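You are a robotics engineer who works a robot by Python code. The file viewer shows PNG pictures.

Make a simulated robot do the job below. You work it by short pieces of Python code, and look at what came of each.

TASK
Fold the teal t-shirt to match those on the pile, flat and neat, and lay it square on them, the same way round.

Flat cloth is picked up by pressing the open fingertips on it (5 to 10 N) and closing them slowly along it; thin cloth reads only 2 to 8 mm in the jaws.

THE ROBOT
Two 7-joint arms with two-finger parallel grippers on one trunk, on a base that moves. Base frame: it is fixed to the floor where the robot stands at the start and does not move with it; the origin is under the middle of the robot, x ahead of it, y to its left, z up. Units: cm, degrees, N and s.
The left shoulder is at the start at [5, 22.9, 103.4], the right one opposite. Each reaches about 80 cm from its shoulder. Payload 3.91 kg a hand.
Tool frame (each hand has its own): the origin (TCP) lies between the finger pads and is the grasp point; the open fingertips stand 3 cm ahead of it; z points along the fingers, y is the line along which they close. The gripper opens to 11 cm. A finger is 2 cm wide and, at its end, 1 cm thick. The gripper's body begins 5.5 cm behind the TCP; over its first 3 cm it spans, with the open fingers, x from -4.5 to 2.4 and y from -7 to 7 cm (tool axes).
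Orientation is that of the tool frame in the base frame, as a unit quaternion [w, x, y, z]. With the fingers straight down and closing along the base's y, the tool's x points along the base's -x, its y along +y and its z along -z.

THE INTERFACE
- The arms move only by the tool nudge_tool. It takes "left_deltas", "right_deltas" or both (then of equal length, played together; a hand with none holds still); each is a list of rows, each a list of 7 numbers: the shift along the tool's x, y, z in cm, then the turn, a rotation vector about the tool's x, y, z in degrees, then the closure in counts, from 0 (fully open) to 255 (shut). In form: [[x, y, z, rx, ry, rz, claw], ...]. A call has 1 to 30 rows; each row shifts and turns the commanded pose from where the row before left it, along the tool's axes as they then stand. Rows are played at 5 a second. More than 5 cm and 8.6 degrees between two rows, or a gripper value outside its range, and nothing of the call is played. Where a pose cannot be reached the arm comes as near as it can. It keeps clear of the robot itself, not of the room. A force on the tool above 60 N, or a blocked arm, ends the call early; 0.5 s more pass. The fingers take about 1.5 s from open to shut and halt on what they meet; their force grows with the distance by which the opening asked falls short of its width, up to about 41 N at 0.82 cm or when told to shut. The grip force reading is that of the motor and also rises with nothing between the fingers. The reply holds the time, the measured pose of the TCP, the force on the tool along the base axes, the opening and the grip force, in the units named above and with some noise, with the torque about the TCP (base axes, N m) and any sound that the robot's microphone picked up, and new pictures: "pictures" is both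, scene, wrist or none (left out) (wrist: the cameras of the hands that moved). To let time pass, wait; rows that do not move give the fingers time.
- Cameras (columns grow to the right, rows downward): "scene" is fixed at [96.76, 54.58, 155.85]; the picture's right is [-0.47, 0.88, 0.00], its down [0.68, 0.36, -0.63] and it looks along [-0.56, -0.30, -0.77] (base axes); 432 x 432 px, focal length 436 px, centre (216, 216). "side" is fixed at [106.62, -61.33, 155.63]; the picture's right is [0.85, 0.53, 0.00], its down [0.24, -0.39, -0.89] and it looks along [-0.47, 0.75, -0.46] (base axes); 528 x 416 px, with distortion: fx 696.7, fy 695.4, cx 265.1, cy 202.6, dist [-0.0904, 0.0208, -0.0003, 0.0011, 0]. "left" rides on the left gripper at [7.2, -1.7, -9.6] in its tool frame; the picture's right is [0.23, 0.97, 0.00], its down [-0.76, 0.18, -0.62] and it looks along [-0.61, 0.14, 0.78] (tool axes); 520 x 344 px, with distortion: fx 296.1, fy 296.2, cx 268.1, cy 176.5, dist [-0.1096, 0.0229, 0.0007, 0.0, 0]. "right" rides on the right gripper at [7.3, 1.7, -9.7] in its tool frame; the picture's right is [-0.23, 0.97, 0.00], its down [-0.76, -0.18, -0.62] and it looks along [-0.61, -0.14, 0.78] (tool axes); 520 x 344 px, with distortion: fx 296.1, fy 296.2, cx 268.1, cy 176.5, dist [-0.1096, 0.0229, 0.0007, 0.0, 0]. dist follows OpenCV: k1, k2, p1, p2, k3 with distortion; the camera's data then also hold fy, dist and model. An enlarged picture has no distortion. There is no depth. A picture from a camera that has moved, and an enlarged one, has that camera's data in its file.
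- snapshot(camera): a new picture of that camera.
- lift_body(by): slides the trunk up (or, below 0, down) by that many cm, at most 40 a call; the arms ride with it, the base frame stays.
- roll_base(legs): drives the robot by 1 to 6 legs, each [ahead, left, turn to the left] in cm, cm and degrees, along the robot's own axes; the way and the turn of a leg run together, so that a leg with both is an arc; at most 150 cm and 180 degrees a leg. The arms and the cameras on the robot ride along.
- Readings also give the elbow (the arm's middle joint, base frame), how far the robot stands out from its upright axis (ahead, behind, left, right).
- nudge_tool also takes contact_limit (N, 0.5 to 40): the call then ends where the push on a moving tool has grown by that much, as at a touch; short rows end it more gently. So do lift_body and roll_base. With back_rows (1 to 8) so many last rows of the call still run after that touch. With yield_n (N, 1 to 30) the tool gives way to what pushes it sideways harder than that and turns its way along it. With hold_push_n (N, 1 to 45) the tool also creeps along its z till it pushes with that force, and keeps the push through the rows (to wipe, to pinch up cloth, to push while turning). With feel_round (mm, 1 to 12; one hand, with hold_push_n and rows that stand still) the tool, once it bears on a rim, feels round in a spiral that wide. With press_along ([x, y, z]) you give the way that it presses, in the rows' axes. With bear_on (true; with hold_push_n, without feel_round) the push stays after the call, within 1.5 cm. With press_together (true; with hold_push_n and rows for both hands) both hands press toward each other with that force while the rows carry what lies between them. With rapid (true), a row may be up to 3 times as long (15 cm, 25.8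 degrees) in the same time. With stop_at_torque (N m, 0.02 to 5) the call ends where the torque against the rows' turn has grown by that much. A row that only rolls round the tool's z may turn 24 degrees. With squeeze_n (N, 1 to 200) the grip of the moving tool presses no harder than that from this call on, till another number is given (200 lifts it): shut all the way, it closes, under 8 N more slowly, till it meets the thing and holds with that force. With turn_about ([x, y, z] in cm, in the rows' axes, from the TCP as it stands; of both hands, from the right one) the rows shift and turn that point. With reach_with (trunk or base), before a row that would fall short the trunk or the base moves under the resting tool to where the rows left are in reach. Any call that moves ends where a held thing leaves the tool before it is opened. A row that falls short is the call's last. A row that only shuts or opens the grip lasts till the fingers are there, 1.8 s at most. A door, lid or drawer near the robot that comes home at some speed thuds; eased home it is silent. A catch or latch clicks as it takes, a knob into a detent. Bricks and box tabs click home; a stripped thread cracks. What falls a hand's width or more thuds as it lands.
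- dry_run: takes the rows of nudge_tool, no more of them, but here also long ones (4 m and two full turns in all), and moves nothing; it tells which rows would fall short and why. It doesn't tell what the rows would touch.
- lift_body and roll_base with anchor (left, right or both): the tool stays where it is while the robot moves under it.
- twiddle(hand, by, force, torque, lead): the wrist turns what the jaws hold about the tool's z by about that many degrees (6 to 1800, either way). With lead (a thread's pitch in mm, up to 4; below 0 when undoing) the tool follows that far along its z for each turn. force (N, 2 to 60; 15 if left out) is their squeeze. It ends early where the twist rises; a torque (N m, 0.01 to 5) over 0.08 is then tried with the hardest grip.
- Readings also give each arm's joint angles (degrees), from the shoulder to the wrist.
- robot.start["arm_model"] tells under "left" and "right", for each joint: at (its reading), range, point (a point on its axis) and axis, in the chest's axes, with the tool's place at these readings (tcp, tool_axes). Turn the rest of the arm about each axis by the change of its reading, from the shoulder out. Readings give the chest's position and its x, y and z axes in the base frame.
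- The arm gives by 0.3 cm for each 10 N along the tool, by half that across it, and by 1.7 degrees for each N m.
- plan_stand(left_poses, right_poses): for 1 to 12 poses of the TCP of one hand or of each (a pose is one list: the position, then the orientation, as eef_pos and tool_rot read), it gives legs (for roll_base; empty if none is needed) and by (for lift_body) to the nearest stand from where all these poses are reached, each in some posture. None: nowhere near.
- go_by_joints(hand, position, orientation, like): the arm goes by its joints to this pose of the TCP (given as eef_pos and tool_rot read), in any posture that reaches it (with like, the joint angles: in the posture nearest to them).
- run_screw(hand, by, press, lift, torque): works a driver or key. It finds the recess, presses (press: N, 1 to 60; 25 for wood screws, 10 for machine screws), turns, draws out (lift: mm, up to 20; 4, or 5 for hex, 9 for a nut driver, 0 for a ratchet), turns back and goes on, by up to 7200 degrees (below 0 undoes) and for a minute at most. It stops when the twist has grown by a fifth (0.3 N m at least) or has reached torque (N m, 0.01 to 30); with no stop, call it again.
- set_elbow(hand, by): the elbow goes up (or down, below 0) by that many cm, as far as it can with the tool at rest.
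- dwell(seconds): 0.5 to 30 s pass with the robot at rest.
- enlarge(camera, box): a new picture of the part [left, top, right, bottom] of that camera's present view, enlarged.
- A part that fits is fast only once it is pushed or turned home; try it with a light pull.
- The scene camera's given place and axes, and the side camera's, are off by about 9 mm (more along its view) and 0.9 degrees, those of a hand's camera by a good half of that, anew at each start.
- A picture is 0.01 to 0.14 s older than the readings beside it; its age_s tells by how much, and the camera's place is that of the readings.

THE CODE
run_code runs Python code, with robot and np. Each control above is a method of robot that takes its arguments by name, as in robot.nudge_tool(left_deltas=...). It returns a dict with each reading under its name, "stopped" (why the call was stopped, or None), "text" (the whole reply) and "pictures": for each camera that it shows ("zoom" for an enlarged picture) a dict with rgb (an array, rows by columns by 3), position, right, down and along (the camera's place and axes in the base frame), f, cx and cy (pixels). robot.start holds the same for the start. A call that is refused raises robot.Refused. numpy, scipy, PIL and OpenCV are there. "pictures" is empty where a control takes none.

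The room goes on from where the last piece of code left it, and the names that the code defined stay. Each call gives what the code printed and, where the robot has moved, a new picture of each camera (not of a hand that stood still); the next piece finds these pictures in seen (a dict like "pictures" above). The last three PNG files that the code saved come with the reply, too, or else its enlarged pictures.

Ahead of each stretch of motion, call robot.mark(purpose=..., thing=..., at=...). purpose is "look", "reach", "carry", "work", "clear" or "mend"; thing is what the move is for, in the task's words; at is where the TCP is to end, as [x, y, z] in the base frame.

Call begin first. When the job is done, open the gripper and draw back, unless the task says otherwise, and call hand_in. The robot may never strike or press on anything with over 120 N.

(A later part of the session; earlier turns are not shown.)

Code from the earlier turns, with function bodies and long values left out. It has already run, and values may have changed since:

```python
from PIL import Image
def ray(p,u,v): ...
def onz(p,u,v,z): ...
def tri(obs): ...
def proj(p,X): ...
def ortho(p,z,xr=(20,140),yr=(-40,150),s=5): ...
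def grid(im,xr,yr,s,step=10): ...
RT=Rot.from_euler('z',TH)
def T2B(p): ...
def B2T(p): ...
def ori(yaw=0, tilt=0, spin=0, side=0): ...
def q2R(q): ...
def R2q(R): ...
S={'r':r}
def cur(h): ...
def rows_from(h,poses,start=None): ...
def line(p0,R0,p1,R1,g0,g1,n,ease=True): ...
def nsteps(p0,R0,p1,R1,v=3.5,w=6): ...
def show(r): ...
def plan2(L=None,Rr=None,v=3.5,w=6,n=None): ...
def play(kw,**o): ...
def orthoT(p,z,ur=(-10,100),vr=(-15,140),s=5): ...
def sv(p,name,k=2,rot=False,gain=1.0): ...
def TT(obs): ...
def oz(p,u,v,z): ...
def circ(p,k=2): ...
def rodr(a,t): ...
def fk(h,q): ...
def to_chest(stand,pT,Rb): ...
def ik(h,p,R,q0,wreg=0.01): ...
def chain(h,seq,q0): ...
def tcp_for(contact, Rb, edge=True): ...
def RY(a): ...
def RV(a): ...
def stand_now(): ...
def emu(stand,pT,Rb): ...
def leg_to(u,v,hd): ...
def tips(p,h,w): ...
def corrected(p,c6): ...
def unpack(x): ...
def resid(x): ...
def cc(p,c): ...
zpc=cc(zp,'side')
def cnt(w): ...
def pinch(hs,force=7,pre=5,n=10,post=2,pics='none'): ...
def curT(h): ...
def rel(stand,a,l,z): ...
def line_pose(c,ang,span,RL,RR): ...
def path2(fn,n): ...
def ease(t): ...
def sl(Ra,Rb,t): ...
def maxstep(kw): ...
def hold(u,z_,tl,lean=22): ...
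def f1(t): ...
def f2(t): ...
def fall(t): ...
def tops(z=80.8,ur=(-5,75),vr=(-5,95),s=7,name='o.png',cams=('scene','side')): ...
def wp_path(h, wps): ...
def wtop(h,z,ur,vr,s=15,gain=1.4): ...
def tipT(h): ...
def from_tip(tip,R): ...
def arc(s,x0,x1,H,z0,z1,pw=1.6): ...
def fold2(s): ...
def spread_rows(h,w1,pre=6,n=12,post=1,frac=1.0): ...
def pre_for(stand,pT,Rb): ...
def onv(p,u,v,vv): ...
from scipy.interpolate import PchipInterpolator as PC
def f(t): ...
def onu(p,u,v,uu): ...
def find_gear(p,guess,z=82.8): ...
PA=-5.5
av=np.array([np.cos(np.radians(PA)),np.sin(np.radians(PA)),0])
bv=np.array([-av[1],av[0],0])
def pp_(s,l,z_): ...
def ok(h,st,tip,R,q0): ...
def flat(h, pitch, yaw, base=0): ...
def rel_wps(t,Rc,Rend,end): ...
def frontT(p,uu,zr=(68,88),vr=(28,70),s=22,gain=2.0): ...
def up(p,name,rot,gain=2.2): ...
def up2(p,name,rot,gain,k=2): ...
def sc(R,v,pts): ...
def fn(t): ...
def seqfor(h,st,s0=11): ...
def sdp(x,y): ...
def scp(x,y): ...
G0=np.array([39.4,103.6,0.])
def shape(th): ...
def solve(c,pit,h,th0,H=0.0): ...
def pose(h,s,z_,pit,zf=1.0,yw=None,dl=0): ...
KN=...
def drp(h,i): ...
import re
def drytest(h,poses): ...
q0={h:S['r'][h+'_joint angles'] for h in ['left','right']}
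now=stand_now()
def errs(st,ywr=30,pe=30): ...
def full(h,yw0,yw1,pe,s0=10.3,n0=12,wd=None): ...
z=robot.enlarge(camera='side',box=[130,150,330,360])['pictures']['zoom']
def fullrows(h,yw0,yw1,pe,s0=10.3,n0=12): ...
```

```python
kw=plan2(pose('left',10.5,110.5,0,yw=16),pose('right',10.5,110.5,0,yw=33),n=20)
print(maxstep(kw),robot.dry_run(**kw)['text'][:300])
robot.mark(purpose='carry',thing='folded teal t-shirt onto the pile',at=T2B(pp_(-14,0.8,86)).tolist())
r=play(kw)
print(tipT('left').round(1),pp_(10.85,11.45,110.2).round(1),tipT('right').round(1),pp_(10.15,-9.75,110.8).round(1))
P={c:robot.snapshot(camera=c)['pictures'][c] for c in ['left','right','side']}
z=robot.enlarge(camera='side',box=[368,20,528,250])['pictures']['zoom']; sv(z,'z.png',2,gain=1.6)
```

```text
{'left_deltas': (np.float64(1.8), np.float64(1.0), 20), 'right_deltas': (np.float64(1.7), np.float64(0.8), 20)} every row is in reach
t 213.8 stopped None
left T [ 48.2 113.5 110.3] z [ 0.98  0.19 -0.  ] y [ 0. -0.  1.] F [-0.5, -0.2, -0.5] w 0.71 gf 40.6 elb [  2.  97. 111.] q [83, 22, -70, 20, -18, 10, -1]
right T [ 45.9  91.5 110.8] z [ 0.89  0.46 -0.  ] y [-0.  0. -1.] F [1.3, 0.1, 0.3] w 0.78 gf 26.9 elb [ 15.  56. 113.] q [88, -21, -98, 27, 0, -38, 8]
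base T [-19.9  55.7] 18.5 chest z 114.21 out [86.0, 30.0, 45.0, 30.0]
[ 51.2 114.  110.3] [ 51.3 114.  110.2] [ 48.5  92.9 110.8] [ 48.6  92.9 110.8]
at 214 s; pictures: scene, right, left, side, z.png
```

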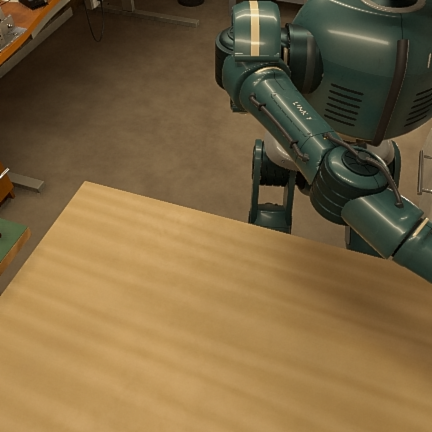

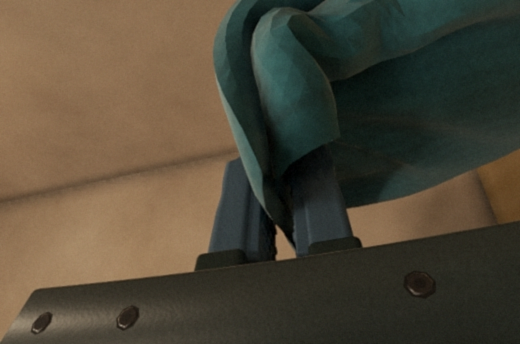

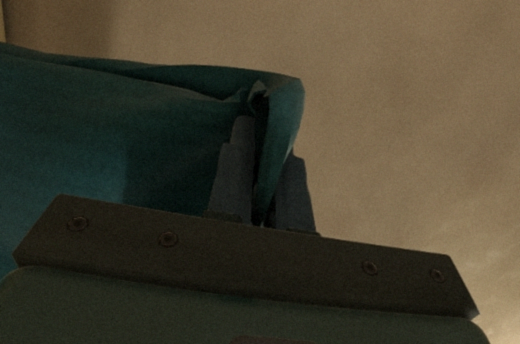

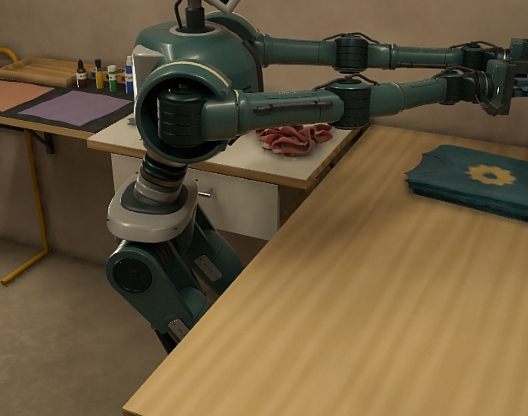

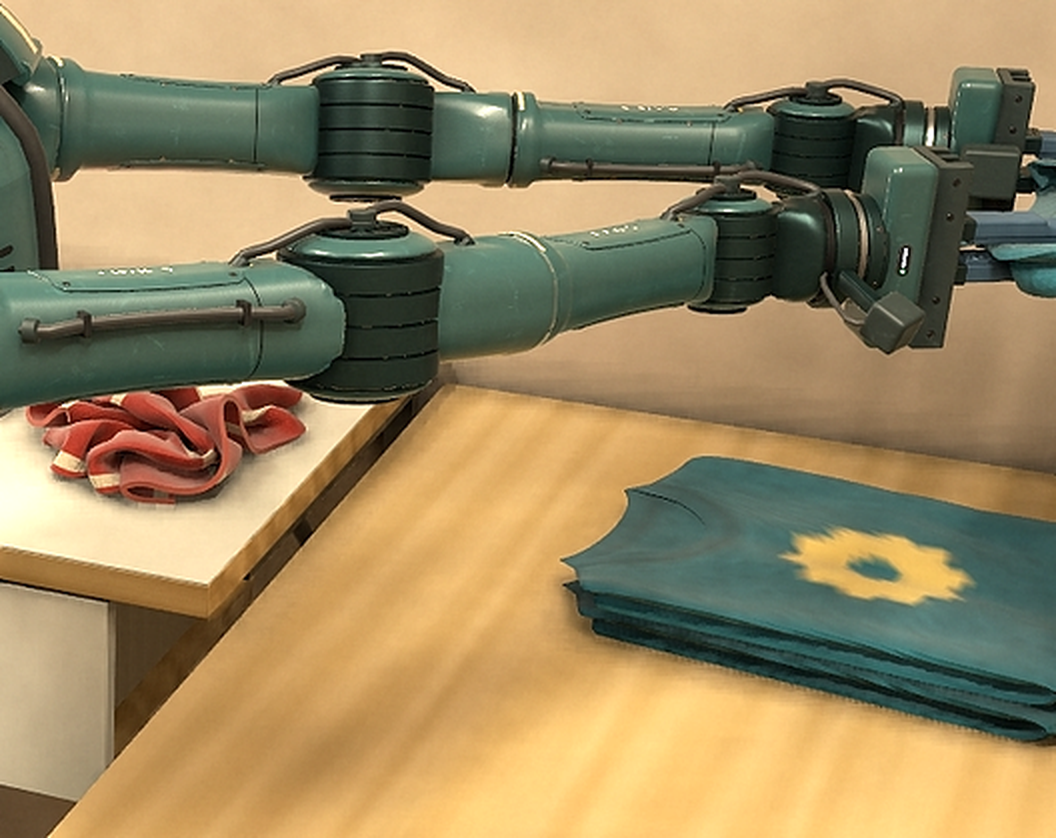

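```python
KN[0,1]=10.5
al=np.concatenate([[0],np.cumsum(np.hypot(np.diff(KN[:,0]),np.diff(KN[:,1])))]); Kf=PC(al,KN)
def dpose(h,a,ds_=0,dl=0):
    z_,s,p_=Kf(a); f=np.clip((110.5-z_)/25,0,1)
    return pose(h,s+ds_,z_,p_,zf=max(0,(z_-90)/20.5),yw=(16 if h=='left' else 33+2*f),dl=dl)
a1=al[9]
def sm(t): return 0.5*t+0.5*ease(t)
kw=path2(lambda t:(dpose('left',a1*sm(t)),dpose('right',a1*sm(t))),19)
print(al.round(1),maxstep(kw),robot.dry_run(**kw)['text'][:300])
r=play(kw)
P={c:robot.snapshot(camera=c)['pictures'][c] for c in ['left','right','side']}
up(P['left'],'l.png',90,2.4); up(P['right'],'r.png',-90,2.4)
z=robot.enlarge(camera='side',box=[378,90,528,240])['pictures']['zoom']; sv(z,'z.png',2.2,gain=1.8)
```

```text
[ 0.   1.8  3.   4.5  6.3  8.1 11.3 14.3 18.3 22.1 25.7 29.1 31.2 33.2
 34.5] {'left_deltas': (np.float64(1.3), np.float64(1.4), 19), 'right_deltas': (np.float64(1.4), np.float64(1.4), 19)} every row is in reach
t 219.4 stopped None
left T [ 32.8 115.1  96.5] z [ 0.96  0.17 -0.24] y [0.24 0.04 0.97] F [-0.2, -0.2, -0.3] w 0.68 gf 41.1 elb [-14. 108. 108.] q [70, 58, -85, 73, -3, -6, -2]
right T [30.3 93.1 96.7] z [ 0.85  0.46 -0.24] y [-0.21 -0.12 -0.97] F [1.5, 0.2, 0.4] w 0.78 gf 26.0 elb [ 15.  55. 108.] q [79, -18, -102, 58, 5, -66, 8]
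base T [-19.9  55.7] 18.5 chest z 114.22 out [72.0, 30.0, 54.0, 30.0]
at 220 s; pictures: scene, right, left, side, l.png, r.png, z.png
```

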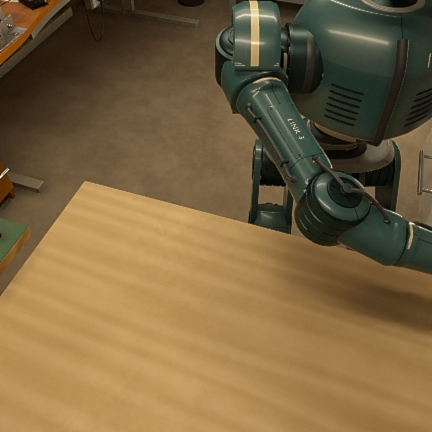

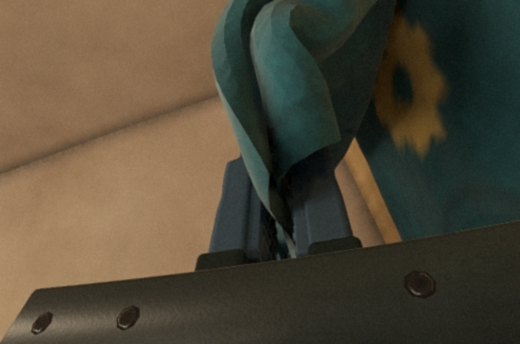

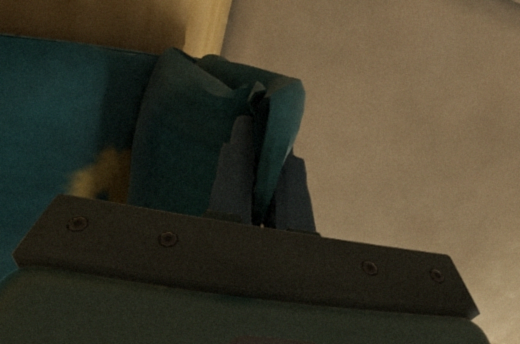

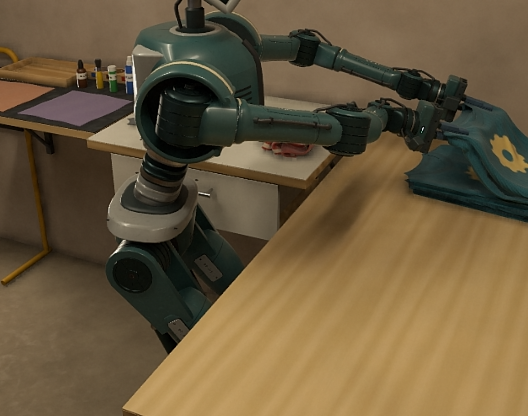

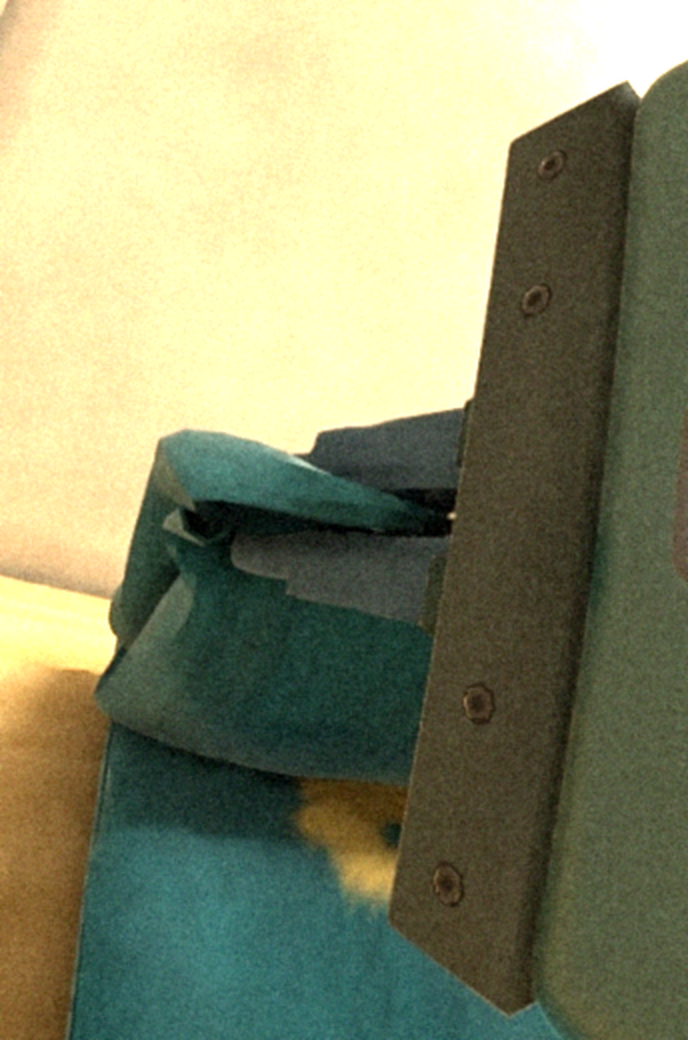

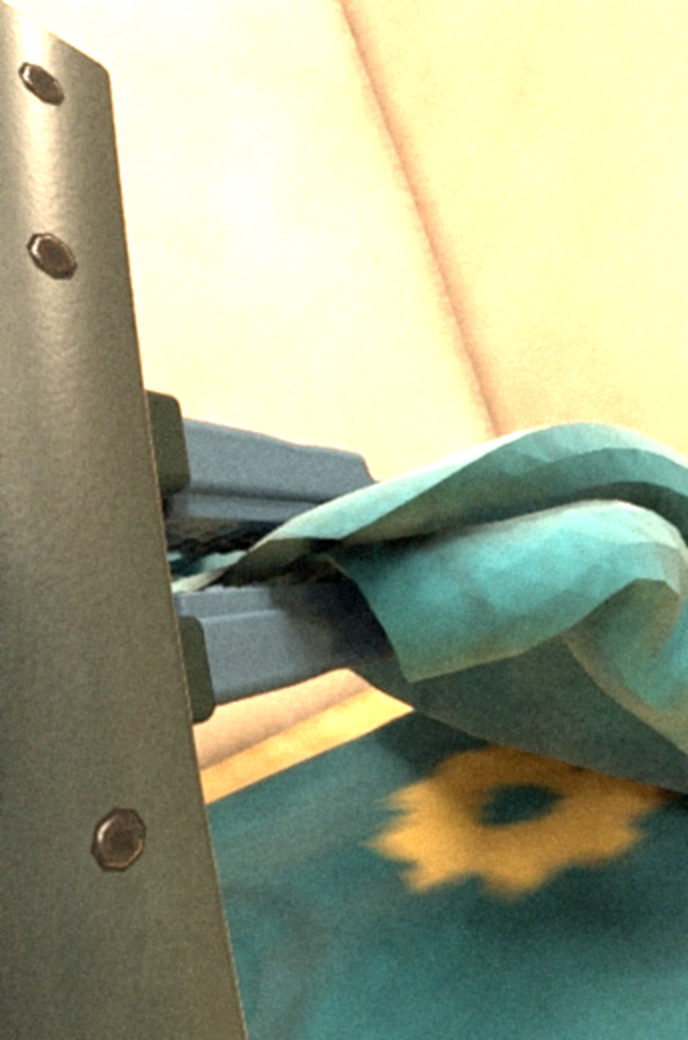

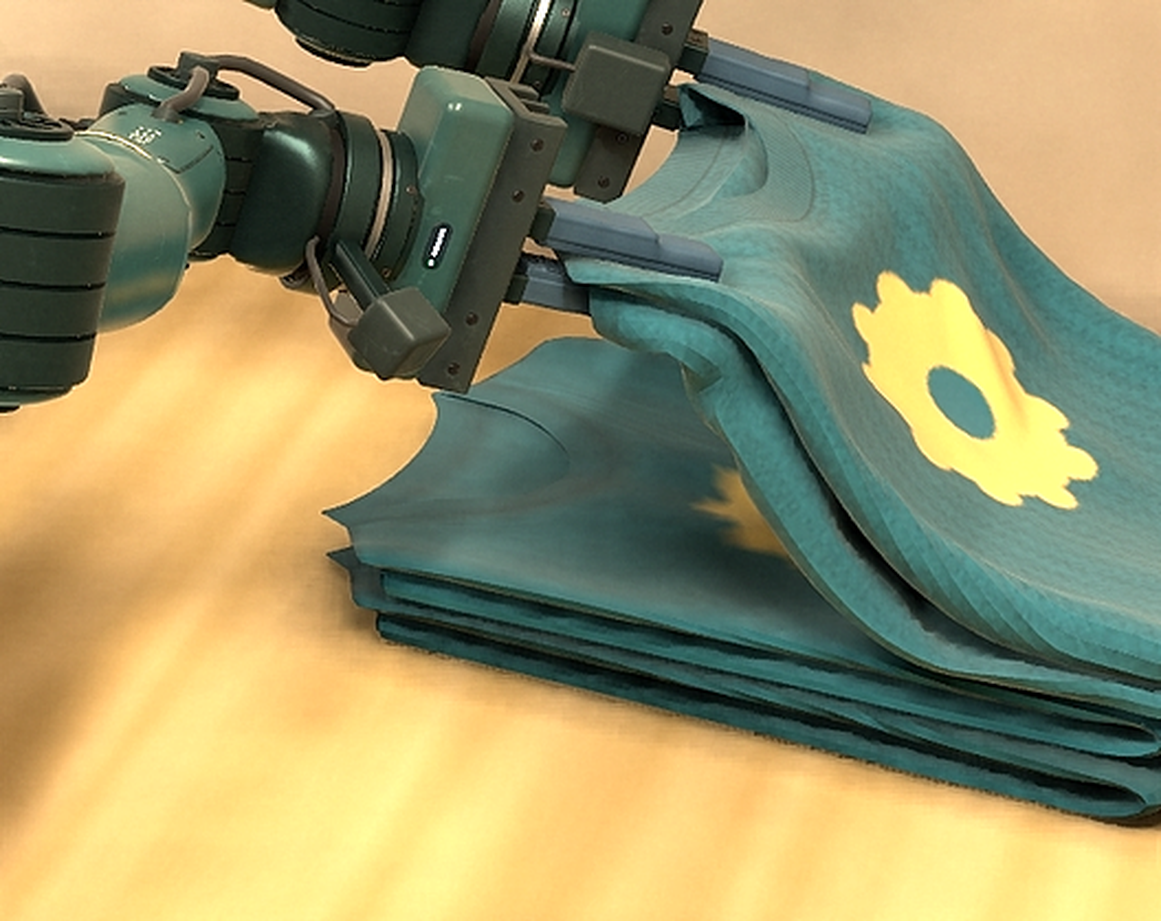

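```python
pl,pr,sd_=cc(P['left'],'left'),cc(P['right'],'right'),cc(P['side'],'side')
print('gear r+side',TT([(pr,401.3,84.3),(zpc,*proj(zpc,T2B(np.array([[39.7,104.3,82.8]])))[0])]))
for zz in [82.8,83.3,83.8]: print(zz,oz(pr,401.3,84.3,zz),oz(pl,102,200,zz))
ims=[wtop('left',83.3,(18,60),(84,124),s=16,gain=2.6),wtop('right',83.3,(18,60),(84,124),s=16,gain=2.6),wtop('side',83.3,(18,60),(84,124),s=16,gain=1.8)]
Image.fromarray(np.hstack(ims)).save('o.png')
```

```text
gear r+side (array([ 39.7, 104.3,  82.7]), [0.09, 0.09])
82.8 [ 39.5 104.   82.8] [ 39.9 103.6  82.8]
83.3 [ 39.  103.3  83.3] [ 39.3 104.2  83.3]
83.8 [ 38.5 102.6  83.8] [ 38.6 104.8  83.8]
at 220 s; pictures: o.png
```

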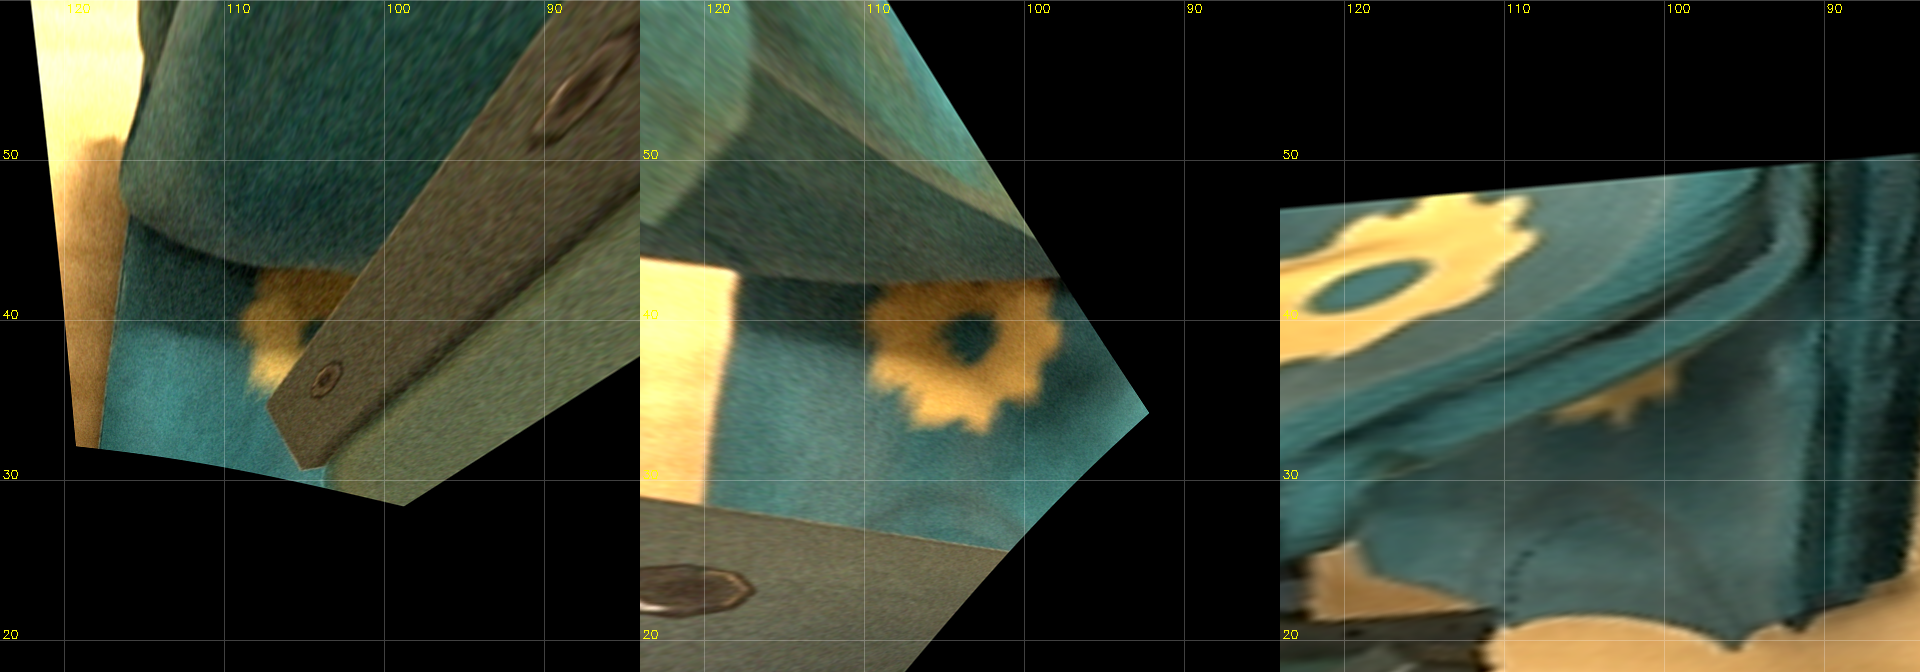

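```python
a2=al[-1]
def d2(h,t):
    e=ease(t); p_,R_=dpose(h,a1+(a2-a1)*e,ds_=-0.3*e,dl=-0.35*e); return p_+[0,0,0.3*e],R_
kw=path2(lambda t:(d2('left',t),d2('right',t)),13)
print(maxstep(kw),robot.dry_run(**kw)['text'][:300])
r=play(kw,contact_limit=5)
print(tipT('left').round(1),tipT('right').round(1))
P={c:robot.snapshot(camera=c)['pictures'][c] for c in ['left','right','side']}
up(P['left'],'l.png',90,2.4); up(P['right'],'r.png',-90,2.4)
z=robot.enlarge(camera='side',box=[378,110,528,240])['pictures']['zoom']; sv(z,'z.png',2.2,gain=1.8)
```

```text
{'left_deltas': (np.float64(1.2), np.float64(1.8), 13), 'right_deltas': (np.float64(1.2), np.float64(1.8), 13)} every row is in reach
t 224.8 stopped None
left T [ 26.9 115.2  87.1] z [ 0.85  0.16 -0.5 ] y [0.49 0.09 0.87] F [0.3, 0.1, 0.7] w 0.71 gf 40.5 elb [-15. 109. 111.] q [81, 62, -111, 77, 11, -6, -5]
right T [24.5 93.3 87. ] z [ 0.75  0.43 -0.5 ] y [-0.43 -0.25 -0.87] F [1.7, 0.5, 1.2] w 0.78 gf 26.0 elb [ 13.  56. 104.] q [70, -22, -103, 55, 14, -65, 3]
base T [-19.9  55.7] 18.5 chest z 114.24 out [67.0, 30.0, 56.0, 30.0]
[ 29.5 115.7  85.6] [26.7 94.6 85.6]
at 225 s; pictures: scene, right, left, side, l.png, r.png, z.png
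```

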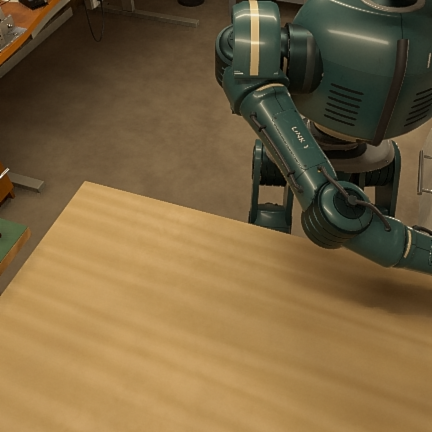

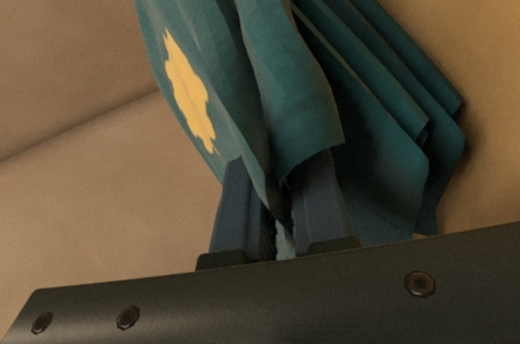

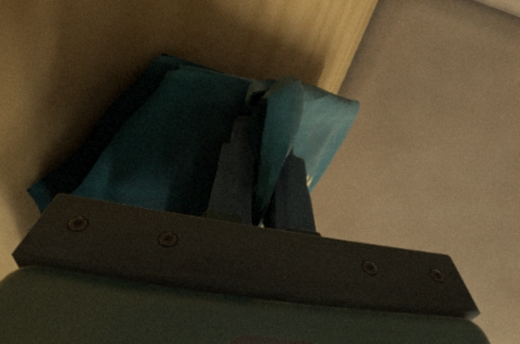

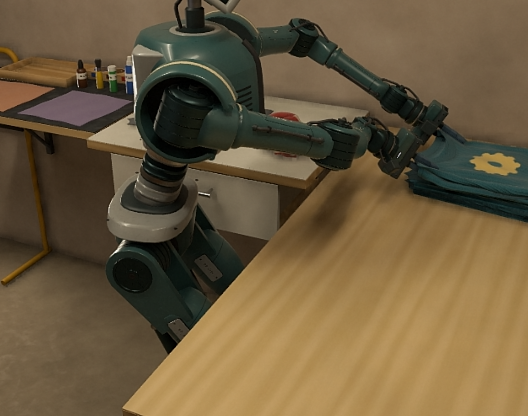

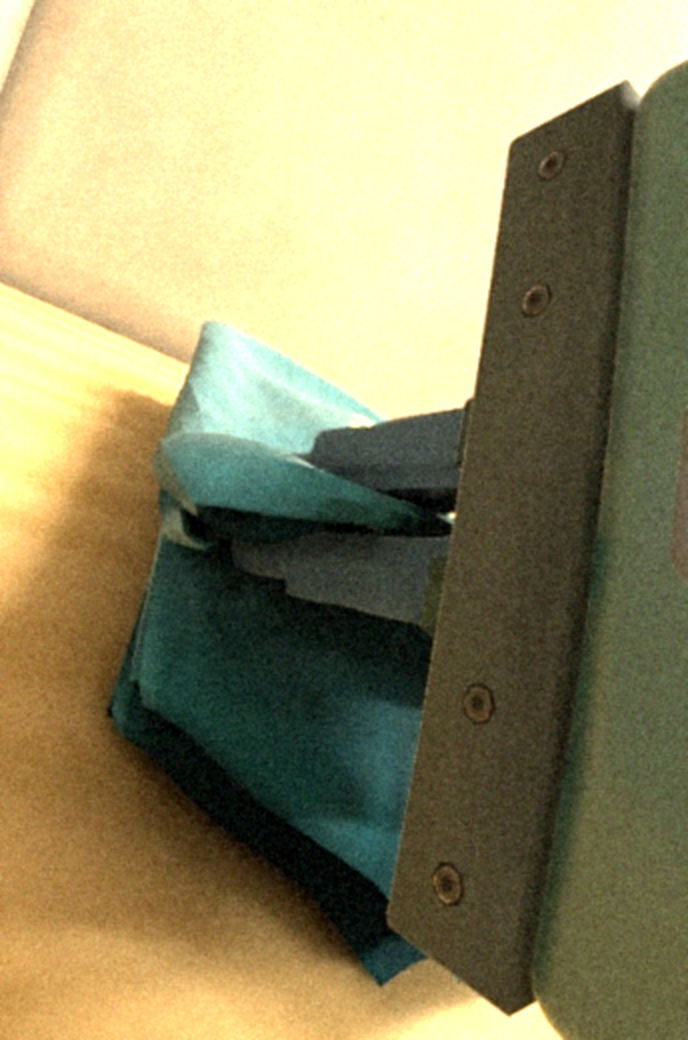

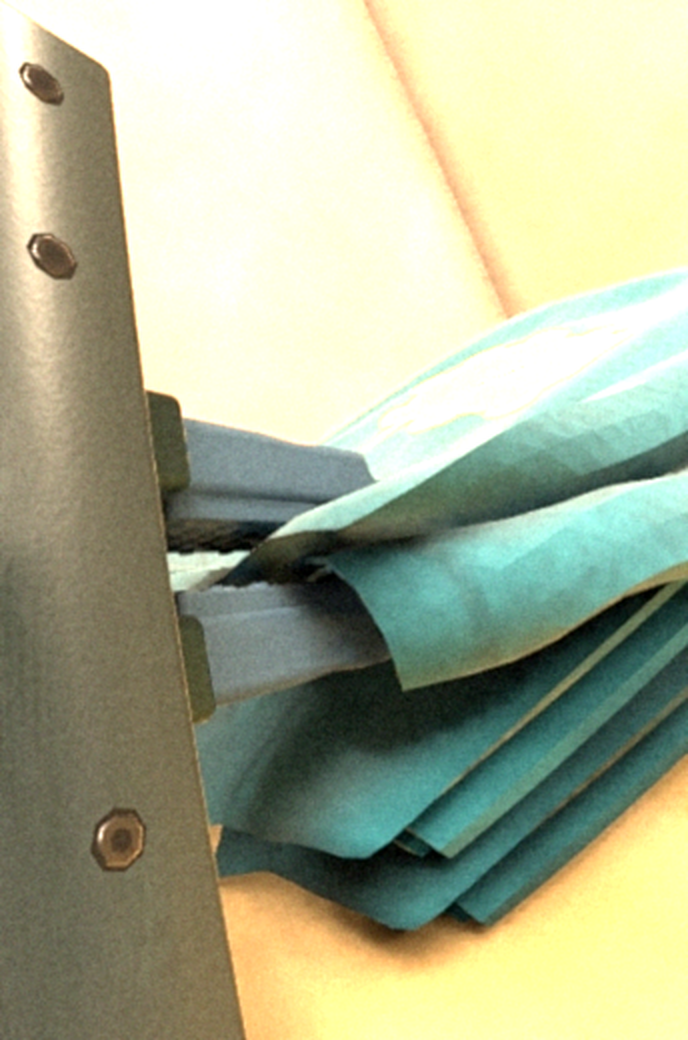

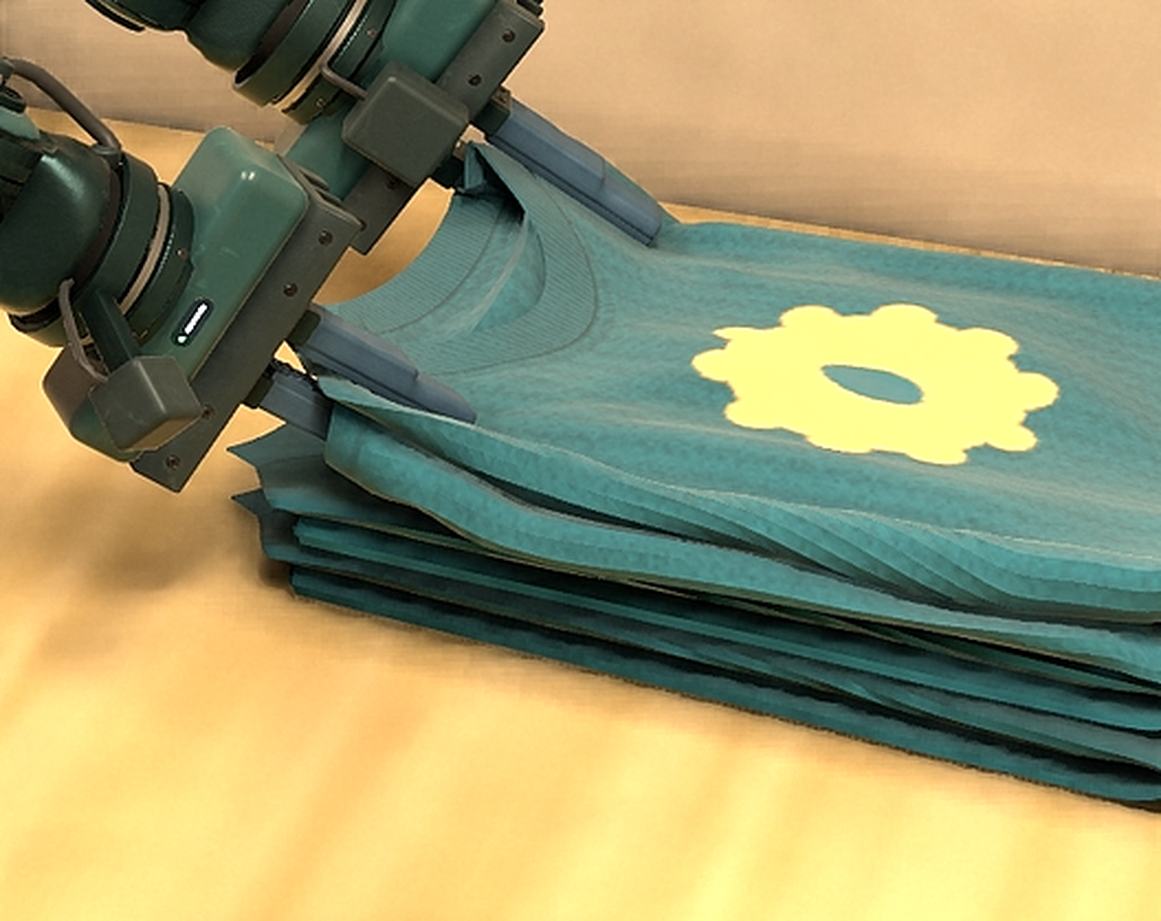

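```python
pl,pr=cc(P['left'],'left'),cc(P['right'],'right'); zs=cc(z,'side')
print(z['rgb'].shape)
def zsp(x,y): return (zs,x/2.2-0.27,y/2.2-0.27)
def rp(x,y): return (pr,y/2-0.25,(687-x)/2-0.25)
def lp(x,y): return (pl,(1039-y)/2-0.25,x/2-0.25)
def sl_(p): d=np.array(p[:3],float)-G0; return np.array([d@av,d@bv,p[2]]).round(1)
g=TT([(pr,188,89),zsp(872,384)]); print('packet gear',g,sl_(g[0]))
for nm,a,b in [('packet hem corner R',rp(404,688),zsp(326,466)),('pile top shoulder corner R',rp(358,858),zsp(270,503)),('pile top hem corner R',rp(447,856),zsp(297,546)),('pile low shoulder',rp(402,929),zsp(268,558))]:
    g=TT([a,b]); print(nm,g,sl_(g[0]))
for zz in [85.5,86,86.5,87]: print('far-left top',zz,sl_(oz(*lp(207,322),zz)))
for zz in [82.5,83,83.5]: print('pile near-left',zz,sl_(oz(*lp(143,703),zz)))
zl=robot.enlarge(camera='left',box=[140,20,380,180])['pictures']['zoom']; Image.fromarray(np.clip(zl['rgb']*2.6,0,255).astype(np.uint8)).resize((1040,694),Image.LANCZOS).rotate(90,expand=True).save('l.png')
zr=robot.enlarge(camera='right',box=[100,0,490,260])['pictures']['zoom']; Image.fromarray(np.clip(zr['rgb']*1.7,0,255).astype(np.uint8)).resize((1040,694),Image.LANCZOS).rotate(-90,expand=True).save('r.png')
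```

```text
(419, 528, 3)
packet gear (array([ 40.2, 104.3,  86. ]), [0.04, 0.04]) [ 0.7  0.8 86. ]
packet hem corner R (array([23.6, 91.6, 85.1]), [0.05, 0.05]) [-14.6 -13.5  85.1]
pile top shoulder corner R (array([21.6, 92.1, 82.9]), [0.13, 0.13]) [-16.6 -13.2  82.9]
pile top hem corner R (array([22.9, 91.8, 81.7]), [0.02, 0.02]) [-15.3 -13.3  81.7]
pile low shoulder (array([21.6, 92.4, 80.6]), [0.18, 0.18]) [-16.6 -12.9  80.6]
far-left top 85.5 [22.6 12.9 85.5]
far-left top 86 [18.3 13.1 86. ]
far-left top 86.5 [14.1 13.3 86.5]
far-left top 87 [ 9.8 13.6 87. ]
pile near-left 82.5 [-15.5  13.1  82.5]
pile near-left 83 [-16.   13.2  83. ]
pile near-left 83.5 [-16.7  13.4  83.5]
at 225 s; pictures: l.png, r.png
```

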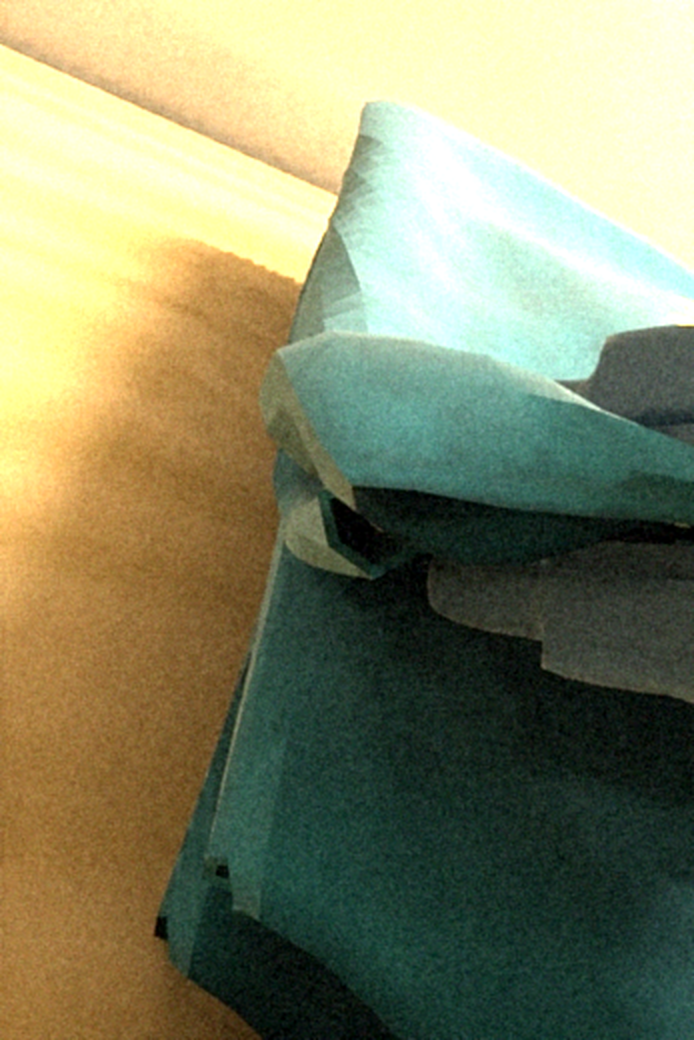

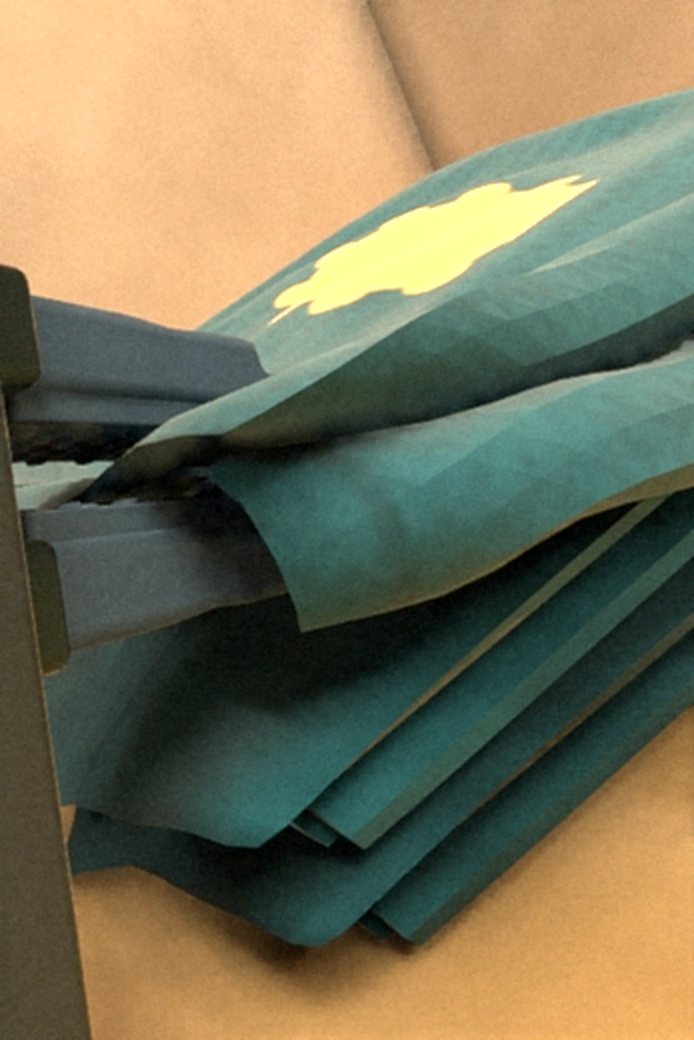

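```python
kw={}
for h in ['left','right']:
    p0,Rh=curT(h); RTt=RT.inv()*Rh
    upv=RTt.apply([0,1,0]); upv=upv if upv[2]>0 else -upv
    p1=p0-0.9*av+[0,0,-0.65]
    p2=p1+upv*1.15
    a_=np.radians(PA+(0 if h=='left' else 30)); dv=np.array([np.cos(a_),np.sin(a_),0])
    p3=p2-dv*(10.5 if h=='left' else 10.5)+[0,0,0.2]
    kw[h+'_deltas']=wp_path(h,[(p1,Rh,255,4),(p1+upv*0.1,Rh,cnt(0.95),1),(p2,Rh,cnt(3.05),5),(p3,Rh,cnt(3.05),15)])
print(maxstep(kw),robot.dry_run(**kw)['text'][:400])
```

```text
{'left_deltas': (np.float64(0.7), np.float64(0.0), 25), 'right_deltas': (np.float64(0.7), np.float64(0.0), 25)} every row is in reach
at 225 s; pictures: scene, side
```

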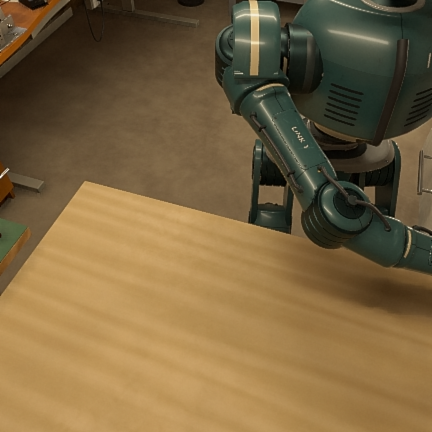

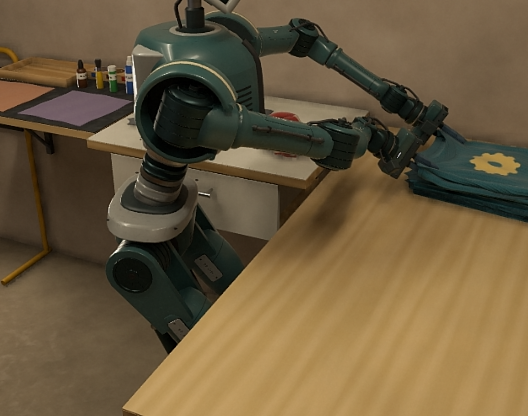

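```python
k1={k:v[:4] for k,v in kw.items()}; k2_={k:v[4:10] for k,v in kw.items()}
r=play(k1,contact_limit=6)
if r['stopped'] is None:
    robot.mark(purpose='clear',thing='teal t-shirt on the pile',at=T2B(pp_(-25,0,87)).tolist())
    r=play(k2_,contact_limit=8)
P={c:robot.snapshot(camera=c)['pictures'][c] for c in ['left','right','side']}
up(P['left'],'l.png',90,2.4); up(P['right'],'r.png',-90,2.0)
z=robot.enlarge(camera='side',box=[378,110,528,240])['pictures']['zoom']; sv(z,'z.png',2.2,gain=1.8)
```

```text
t 226.6 stopped stopped in row 4 (right hand): the force on the tool changed by as much as was asked; the commanded pose now lies on the row's line, as far along as the tool got
left T [ 26.3 115.2  86.8] z [ 0.85  0.15 -0.5 ] y [0.49 0.09 0.87] F [0.0, -0.4, 2.4] w 0.71 gf 40.8 elb [-16. 109. 111.] q [79, 62, -109, 77, 10, -6, -5]
right T [23.9 93.3 86.7] z [ 0.76  0.43 -0.49] y [-0.43 -0.24 -0.87] F [2.7, 0.5, 2.9] w 0.78 gf 26.2 elb [ 12.  56. 104.] q [70, -22, -103, 55, 13, -66, 4]
base T [-19.9  55.7] 18.5 chest z 114.24 out [66.0, 30.0, 56.0, 30.0]
at 227 s; pictures: scene, right, left, side, l.png, r.png, z.png
```

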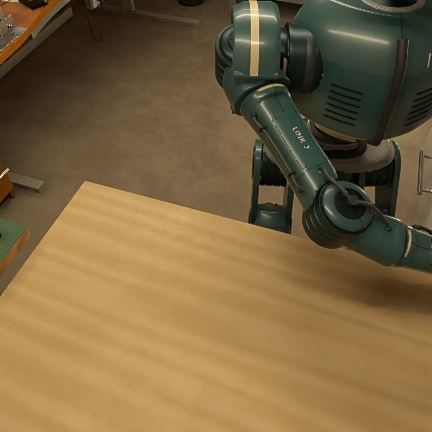

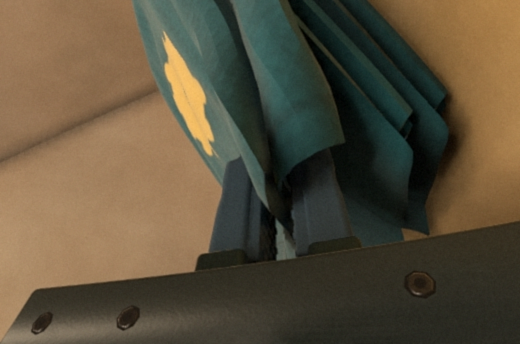

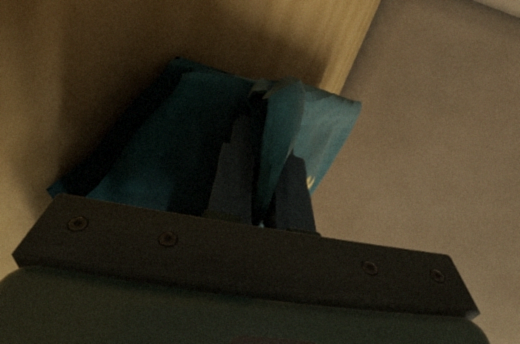

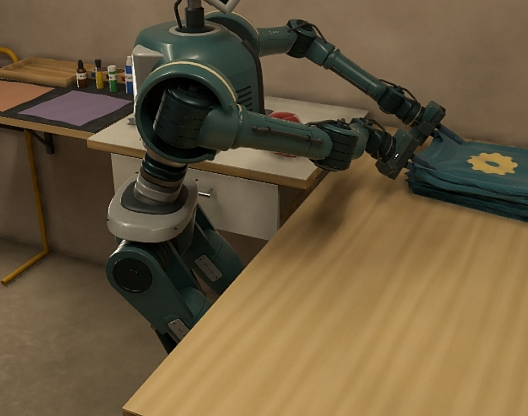

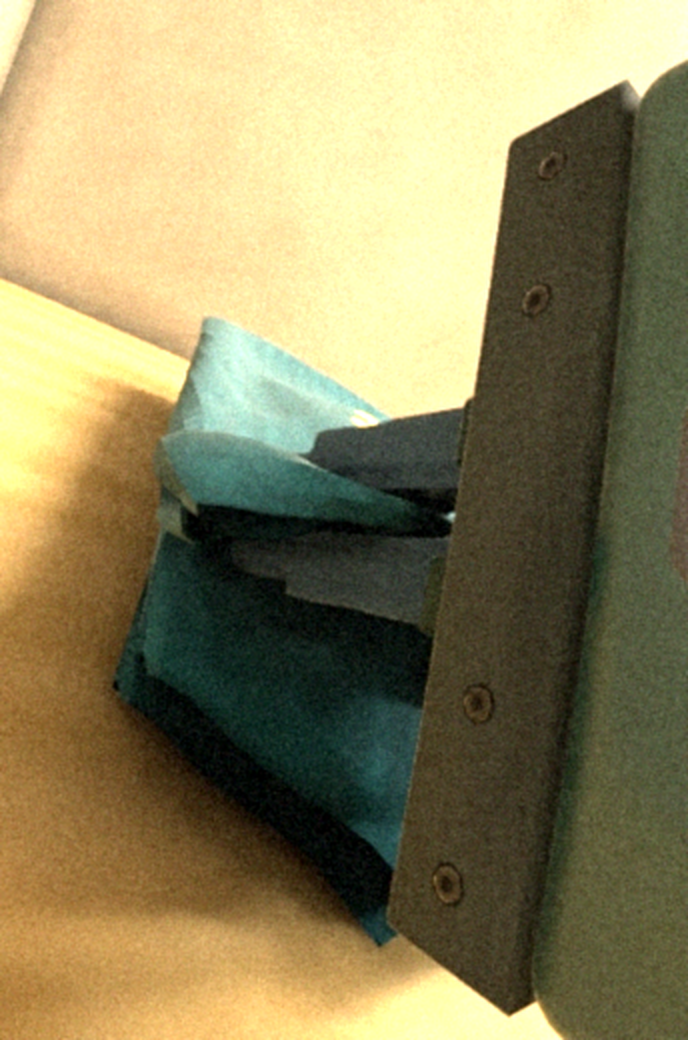

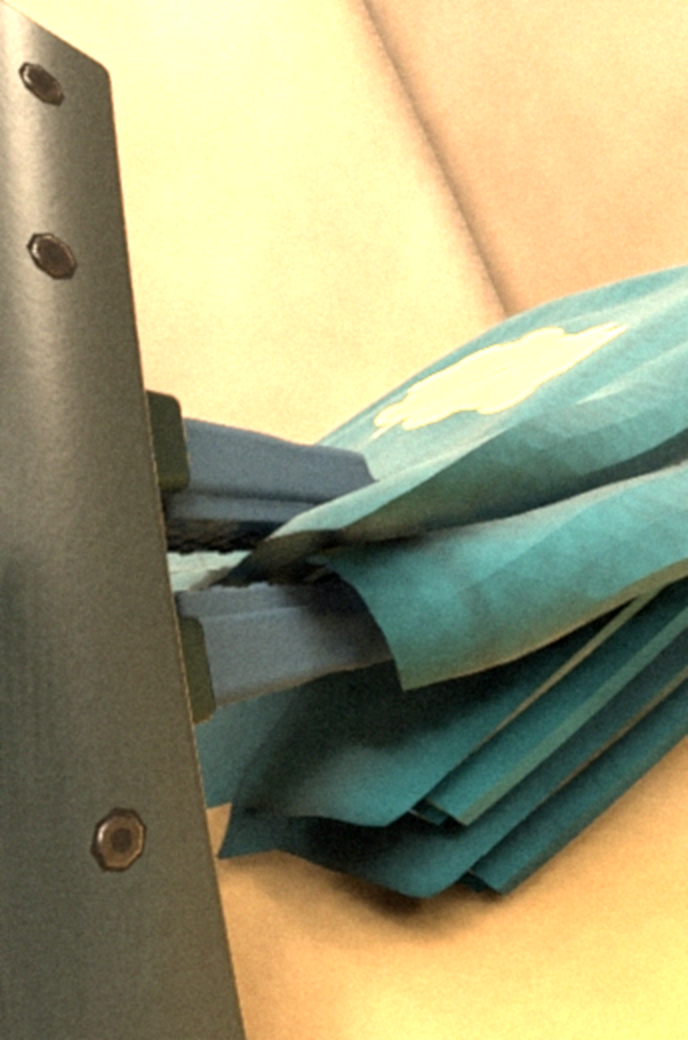

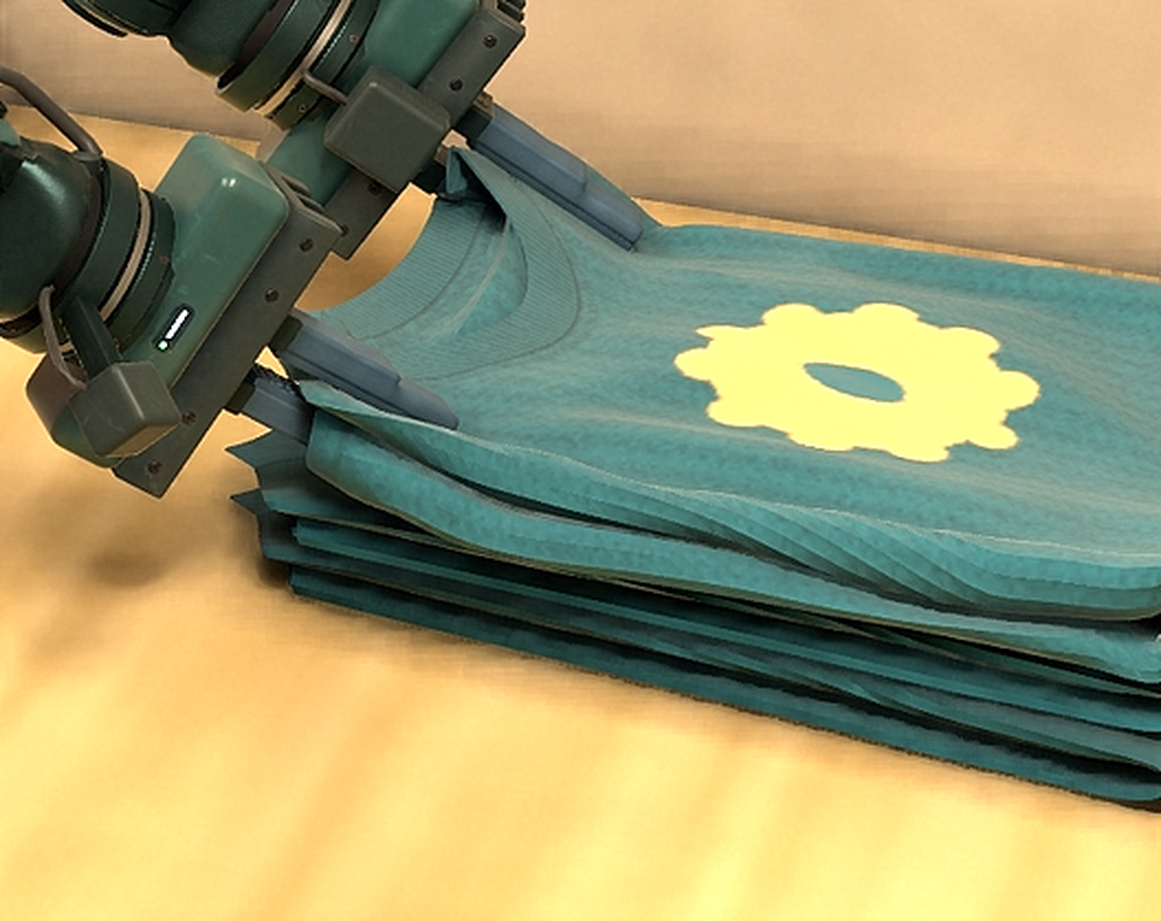

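```python
kw={}
for h in ['left','right']:
    p0,Rh=curT(h); Rh=flat(h,30,16 if h=='left' else 35,PA); RTt=RT.inv()*Rh
    upv=RTt.apply([0,1,0]); upv=upv if upv[2]>0 else -upv
    p1=p0+[0,0,0.45]-0.15*av
    p2=p1+upv*1.15
    a_=np.radians(PA+(0 if h=='left' else 30)); dv=np.array([np.cos(a_),np.sin(a_),0])
    p3=p2-dv*10.5+[0,0,0.1]
    kw[h+'_deltas']=wp_path(h,[(p1,Rh,cnt(0.8),2),(p2,Rh,cnt(3.05),5),(p3,Rh,cnt(3.05),16)])
t=robot.dry_run(**kw)['text']; print(maxstep(kw),t[:400])
if t.startswith('every'):
    robot.mark(purpose='clear',thing='teal t-shirt on the pile',at=T2B(pp_(-25,0,88)).tolist())
    r=play(kw,contact_limit=8)
P={c:robot.snapshot(camera=c)['pictures'][c] for c in ['left','right','side']}
up(P['left'],'l.png',90,2.0); up(P['right'],'r.png',-90,1.7)
z=robot.enlarge(camera='side',box=[378,110,528,240])['pictures']['zoom']; sv(z,'z.png',2.2,gain=1.8)
```

```text
{'left_deltas': (np.float64(0.7), np.float64(0.2), 23), 'right_deltas': (np.float64(0.7), np.float64(0.3), 23)} every row is in reach
t 233.2 stopped None
left T [ 16.3 116.3  88.2] z [ 0.85  0.16 -0.5 ] y [0.5  0.09 0.86] F [-0.2, -0.1, 0.1] w 3.01 gf 0.1 elb [-26. 110. 113.] q [82, 81, -112, 94, 7, -6, -8]
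right T [14.7 89.3 88.2] z [ 0.75  0.43 -0.51] y [-0.44 -0.26 -0.86] F [1.0, -0.1, 0.8] w 3.01 gf 0.1 elb [ 14.  55. 104.] q [70, -19, -104, 79, 12, -85, 9]
base T [-19.9  55.7] 18.5 chest z 114.21 out [58.0, 30.0, 59.0, 30.0]
at 233 s; pictures: scene, right, left, side, l.png, r.png, z.png
```

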